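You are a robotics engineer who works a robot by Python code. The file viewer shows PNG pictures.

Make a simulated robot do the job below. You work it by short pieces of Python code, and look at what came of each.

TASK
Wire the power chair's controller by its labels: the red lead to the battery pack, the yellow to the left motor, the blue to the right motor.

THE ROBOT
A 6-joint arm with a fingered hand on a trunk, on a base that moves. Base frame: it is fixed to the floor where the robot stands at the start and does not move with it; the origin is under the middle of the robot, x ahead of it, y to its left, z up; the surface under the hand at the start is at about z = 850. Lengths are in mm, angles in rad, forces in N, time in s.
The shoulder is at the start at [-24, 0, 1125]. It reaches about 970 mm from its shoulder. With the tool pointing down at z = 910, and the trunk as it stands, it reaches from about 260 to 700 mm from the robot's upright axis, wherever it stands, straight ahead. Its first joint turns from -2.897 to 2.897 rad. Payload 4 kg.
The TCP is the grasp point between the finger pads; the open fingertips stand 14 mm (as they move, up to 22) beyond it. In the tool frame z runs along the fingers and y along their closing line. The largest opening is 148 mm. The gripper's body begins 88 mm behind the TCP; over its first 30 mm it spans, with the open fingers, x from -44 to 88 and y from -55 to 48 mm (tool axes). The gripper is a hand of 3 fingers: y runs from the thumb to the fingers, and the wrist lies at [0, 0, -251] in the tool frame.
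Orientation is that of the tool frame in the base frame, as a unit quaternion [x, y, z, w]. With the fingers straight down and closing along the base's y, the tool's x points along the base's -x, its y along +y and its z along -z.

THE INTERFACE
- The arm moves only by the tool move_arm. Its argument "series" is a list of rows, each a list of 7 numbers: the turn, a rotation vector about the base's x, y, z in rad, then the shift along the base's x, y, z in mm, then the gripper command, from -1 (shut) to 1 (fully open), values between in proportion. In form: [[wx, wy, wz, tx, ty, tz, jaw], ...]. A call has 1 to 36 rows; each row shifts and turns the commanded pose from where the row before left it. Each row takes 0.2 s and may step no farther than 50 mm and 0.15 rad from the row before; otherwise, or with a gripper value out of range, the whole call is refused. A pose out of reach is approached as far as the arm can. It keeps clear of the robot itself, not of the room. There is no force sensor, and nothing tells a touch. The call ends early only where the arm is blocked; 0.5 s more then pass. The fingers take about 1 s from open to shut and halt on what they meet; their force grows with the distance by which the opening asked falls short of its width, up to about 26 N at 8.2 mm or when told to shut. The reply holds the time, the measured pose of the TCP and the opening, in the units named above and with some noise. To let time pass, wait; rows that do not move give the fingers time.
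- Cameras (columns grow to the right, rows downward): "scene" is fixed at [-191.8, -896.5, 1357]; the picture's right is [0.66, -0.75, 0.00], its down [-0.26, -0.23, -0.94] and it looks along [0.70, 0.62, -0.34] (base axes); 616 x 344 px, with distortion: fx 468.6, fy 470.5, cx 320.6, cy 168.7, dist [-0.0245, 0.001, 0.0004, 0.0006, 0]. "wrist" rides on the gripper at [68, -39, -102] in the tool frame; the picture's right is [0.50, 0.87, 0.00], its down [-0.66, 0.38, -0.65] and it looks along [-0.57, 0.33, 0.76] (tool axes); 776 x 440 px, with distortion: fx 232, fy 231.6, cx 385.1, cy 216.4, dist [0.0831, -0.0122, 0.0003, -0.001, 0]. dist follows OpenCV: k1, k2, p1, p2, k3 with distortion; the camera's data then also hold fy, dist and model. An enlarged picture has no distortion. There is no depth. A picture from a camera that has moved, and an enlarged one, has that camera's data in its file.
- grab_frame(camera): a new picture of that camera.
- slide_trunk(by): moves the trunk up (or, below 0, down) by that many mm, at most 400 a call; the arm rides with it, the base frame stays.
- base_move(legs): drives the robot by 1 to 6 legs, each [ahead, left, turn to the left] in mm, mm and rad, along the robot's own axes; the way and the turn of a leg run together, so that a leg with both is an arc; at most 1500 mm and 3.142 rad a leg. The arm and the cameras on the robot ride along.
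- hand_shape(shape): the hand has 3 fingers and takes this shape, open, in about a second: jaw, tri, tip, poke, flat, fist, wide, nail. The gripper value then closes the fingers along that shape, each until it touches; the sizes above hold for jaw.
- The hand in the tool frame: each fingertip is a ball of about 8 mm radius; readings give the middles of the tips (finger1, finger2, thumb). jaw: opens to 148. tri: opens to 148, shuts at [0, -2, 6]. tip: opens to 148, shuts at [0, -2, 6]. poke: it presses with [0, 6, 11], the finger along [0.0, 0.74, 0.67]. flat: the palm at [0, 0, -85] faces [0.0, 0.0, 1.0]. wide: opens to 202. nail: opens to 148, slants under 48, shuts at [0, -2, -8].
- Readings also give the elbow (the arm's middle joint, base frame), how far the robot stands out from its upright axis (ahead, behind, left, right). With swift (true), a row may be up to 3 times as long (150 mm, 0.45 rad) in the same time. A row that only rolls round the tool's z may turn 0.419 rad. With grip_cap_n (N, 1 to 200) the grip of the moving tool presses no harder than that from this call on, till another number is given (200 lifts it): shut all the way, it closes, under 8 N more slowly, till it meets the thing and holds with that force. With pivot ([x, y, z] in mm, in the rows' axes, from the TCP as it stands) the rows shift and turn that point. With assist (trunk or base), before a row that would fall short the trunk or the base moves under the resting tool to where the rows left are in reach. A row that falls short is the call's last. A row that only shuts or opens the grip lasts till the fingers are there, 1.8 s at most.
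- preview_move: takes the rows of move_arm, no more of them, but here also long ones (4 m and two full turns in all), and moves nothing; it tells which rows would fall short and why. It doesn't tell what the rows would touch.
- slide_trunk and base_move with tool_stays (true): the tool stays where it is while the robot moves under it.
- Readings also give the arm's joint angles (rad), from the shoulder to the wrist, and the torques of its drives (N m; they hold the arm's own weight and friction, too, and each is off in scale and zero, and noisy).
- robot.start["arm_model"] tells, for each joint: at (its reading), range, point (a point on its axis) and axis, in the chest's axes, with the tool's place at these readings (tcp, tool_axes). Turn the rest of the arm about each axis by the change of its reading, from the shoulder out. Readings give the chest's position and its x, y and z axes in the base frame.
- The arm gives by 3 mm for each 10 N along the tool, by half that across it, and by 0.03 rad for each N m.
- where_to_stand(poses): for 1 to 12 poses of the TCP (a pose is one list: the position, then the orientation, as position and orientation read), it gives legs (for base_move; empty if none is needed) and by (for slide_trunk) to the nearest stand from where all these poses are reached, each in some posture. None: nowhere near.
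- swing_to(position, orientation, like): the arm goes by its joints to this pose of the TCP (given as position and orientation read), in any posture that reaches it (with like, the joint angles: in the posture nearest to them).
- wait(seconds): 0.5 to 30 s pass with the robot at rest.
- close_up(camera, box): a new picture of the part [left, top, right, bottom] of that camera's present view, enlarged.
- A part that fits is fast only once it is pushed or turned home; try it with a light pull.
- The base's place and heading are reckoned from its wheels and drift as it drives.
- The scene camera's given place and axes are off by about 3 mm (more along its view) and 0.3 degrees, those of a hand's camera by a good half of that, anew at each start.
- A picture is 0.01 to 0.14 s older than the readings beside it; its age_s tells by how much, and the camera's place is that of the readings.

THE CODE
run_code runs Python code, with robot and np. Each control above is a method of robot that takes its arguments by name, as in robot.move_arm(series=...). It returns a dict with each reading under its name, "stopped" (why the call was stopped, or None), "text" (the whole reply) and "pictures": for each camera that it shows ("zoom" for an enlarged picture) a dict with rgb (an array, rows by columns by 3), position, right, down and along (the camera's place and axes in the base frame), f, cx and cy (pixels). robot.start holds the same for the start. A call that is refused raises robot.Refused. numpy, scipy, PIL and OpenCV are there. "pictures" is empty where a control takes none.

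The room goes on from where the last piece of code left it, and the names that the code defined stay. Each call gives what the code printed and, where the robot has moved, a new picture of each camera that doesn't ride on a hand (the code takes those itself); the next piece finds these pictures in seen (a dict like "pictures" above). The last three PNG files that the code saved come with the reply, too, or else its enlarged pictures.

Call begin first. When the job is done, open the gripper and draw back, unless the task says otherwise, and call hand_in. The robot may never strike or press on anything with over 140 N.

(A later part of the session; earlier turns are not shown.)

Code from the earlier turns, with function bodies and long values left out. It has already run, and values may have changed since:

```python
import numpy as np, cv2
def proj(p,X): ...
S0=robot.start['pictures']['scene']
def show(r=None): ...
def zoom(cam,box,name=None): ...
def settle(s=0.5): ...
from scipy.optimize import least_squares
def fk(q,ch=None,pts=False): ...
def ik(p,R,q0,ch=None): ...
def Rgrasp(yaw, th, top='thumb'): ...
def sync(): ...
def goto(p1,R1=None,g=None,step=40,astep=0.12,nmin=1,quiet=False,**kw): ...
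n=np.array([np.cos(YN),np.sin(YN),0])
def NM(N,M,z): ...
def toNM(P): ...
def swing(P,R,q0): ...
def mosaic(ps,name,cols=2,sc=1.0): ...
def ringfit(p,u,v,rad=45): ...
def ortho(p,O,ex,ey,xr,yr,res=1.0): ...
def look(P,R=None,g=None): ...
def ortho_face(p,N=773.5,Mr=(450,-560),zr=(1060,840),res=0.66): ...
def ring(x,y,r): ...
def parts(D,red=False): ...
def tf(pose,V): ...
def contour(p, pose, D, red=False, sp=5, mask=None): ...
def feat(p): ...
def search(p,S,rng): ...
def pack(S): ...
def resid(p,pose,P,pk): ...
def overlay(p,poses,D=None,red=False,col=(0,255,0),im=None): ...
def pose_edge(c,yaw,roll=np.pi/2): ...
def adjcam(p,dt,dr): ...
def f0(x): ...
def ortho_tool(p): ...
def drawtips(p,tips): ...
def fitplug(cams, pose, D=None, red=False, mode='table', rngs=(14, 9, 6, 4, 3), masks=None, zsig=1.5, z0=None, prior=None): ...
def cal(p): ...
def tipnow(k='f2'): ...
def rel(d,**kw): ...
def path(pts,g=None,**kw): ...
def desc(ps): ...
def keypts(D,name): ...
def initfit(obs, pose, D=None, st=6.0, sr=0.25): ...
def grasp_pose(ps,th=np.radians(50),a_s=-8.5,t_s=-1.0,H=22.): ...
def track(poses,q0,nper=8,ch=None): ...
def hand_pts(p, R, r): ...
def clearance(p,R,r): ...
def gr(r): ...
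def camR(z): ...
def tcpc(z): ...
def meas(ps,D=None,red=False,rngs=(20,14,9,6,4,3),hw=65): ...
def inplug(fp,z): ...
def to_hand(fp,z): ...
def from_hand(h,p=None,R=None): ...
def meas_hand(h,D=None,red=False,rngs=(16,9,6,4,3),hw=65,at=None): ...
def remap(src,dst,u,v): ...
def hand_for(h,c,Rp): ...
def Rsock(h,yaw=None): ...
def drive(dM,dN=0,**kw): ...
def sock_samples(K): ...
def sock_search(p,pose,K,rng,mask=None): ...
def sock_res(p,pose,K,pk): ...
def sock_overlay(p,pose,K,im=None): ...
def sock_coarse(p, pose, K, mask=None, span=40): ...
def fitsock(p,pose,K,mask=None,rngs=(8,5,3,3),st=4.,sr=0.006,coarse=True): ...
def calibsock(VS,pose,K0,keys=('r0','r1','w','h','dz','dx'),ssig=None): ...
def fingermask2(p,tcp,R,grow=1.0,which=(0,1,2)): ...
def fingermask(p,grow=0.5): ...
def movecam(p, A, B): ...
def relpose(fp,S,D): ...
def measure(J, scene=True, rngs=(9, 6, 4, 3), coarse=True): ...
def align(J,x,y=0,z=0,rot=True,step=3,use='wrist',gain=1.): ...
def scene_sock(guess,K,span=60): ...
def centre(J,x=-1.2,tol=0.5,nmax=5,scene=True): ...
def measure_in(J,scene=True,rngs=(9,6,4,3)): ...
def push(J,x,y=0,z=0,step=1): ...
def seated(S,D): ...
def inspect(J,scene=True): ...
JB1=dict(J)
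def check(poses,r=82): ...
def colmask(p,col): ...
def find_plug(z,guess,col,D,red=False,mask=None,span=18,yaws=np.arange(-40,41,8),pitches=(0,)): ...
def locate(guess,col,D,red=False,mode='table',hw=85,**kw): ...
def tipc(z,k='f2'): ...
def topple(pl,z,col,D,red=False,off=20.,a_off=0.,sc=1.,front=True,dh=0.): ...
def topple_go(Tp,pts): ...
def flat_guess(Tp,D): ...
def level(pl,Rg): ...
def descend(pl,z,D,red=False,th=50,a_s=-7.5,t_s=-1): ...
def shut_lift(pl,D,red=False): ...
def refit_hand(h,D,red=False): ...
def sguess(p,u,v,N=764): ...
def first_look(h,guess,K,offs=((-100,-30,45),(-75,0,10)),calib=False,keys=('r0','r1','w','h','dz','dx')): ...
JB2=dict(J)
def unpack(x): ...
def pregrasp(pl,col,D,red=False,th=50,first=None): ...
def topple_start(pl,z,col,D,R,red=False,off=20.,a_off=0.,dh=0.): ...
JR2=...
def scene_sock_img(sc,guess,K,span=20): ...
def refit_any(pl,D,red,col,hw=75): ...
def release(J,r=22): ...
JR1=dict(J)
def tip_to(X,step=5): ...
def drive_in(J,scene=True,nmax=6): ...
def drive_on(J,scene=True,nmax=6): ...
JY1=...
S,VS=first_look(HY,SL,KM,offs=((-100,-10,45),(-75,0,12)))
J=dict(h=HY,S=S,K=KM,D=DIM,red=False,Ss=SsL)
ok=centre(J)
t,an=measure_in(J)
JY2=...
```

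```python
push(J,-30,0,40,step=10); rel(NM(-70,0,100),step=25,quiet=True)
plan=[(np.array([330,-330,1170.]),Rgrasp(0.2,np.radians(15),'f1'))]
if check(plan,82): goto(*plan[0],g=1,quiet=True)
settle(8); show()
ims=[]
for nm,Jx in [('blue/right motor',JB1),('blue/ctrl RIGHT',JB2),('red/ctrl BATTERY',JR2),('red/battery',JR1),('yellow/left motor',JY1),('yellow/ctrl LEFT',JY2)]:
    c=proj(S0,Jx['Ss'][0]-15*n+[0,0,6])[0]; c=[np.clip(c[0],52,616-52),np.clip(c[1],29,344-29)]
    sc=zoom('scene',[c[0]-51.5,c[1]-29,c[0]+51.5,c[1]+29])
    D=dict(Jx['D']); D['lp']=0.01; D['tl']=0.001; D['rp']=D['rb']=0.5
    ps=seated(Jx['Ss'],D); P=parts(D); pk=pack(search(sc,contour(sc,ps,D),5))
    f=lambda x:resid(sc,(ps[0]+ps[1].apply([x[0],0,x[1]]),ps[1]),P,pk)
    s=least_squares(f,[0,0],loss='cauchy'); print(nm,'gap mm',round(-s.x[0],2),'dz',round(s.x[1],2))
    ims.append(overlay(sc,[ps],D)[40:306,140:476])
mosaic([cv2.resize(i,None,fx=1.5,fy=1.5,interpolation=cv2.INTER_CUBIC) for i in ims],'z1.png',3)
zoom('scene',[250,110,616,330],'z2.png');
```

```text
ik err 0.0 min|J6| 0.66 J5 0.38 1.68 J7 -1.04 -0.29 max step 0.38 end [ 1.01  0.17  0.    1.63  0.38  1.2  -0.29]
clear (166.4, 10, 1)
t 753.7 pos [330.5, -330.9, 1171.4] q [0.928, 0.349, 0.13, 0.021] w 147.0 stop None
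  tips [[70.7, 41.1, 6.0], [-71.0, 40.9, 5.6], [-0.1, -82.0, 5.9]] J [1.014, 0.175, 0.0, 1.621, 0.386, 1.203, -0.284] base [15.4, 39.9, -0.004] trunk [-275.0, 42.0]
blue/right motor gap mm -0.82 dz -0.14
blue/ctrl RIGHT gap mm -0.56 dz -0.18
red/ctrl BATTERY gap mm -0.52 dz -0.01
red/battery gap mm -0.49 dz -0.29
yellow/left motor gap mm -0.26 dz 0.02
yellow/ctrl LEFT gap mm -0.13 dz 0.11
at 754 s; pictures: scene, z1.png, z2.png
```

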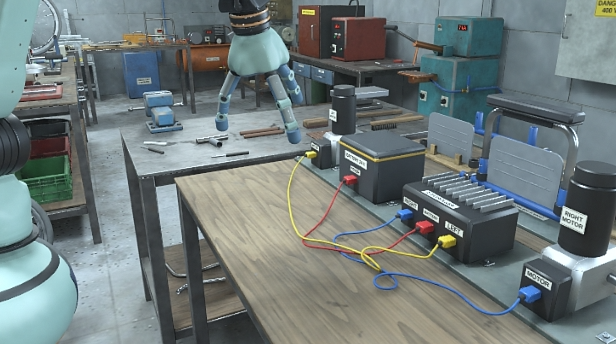

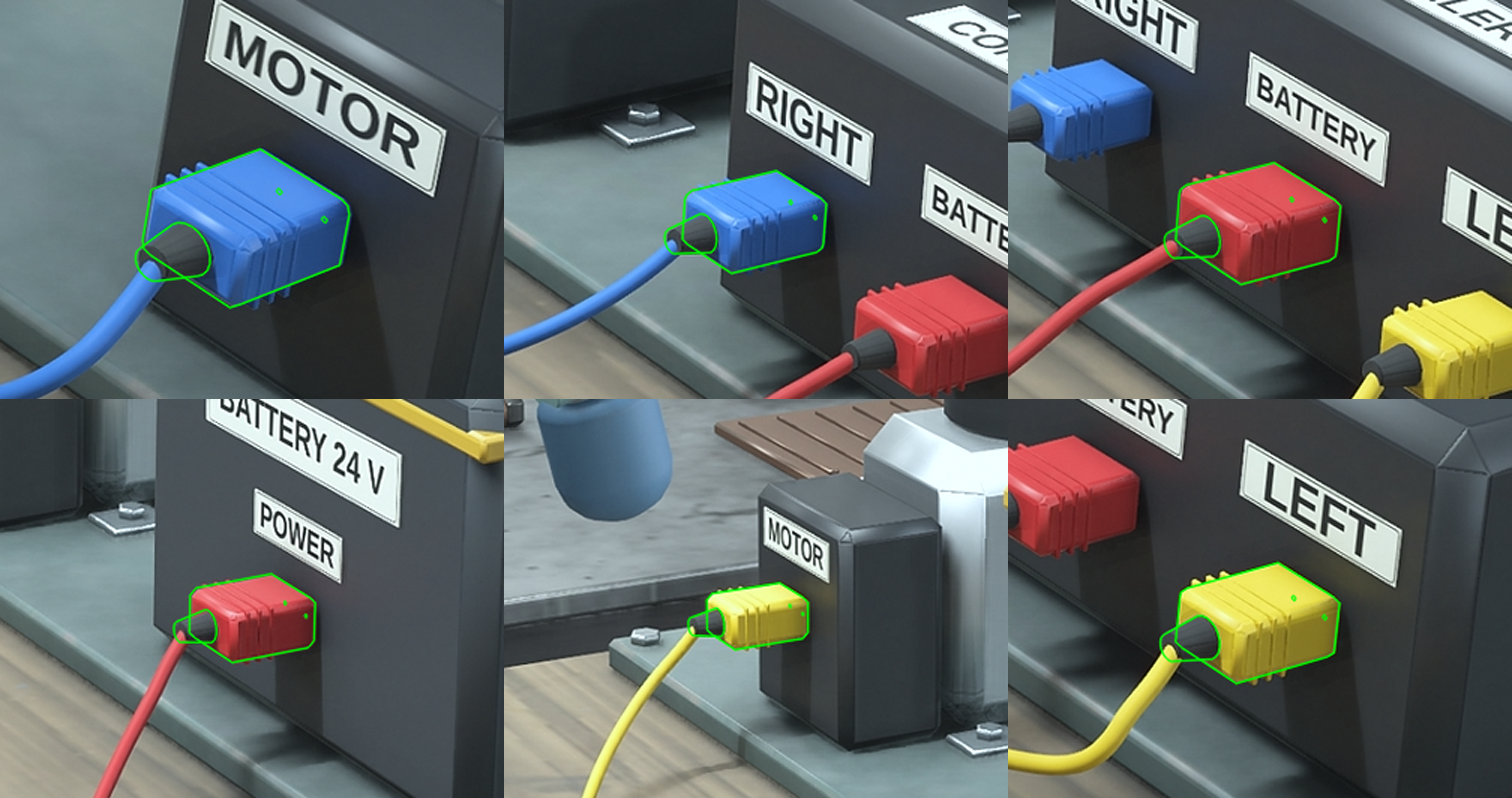

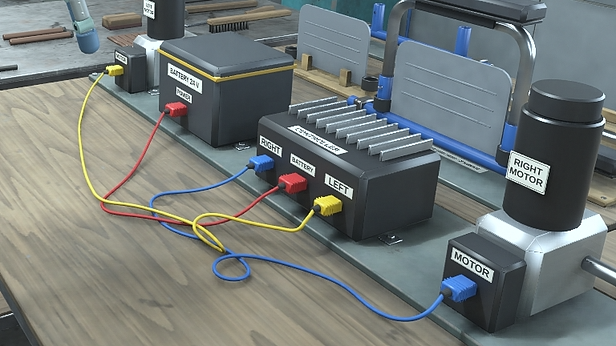

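Request:
hand_in()

```text
Handed in.
```

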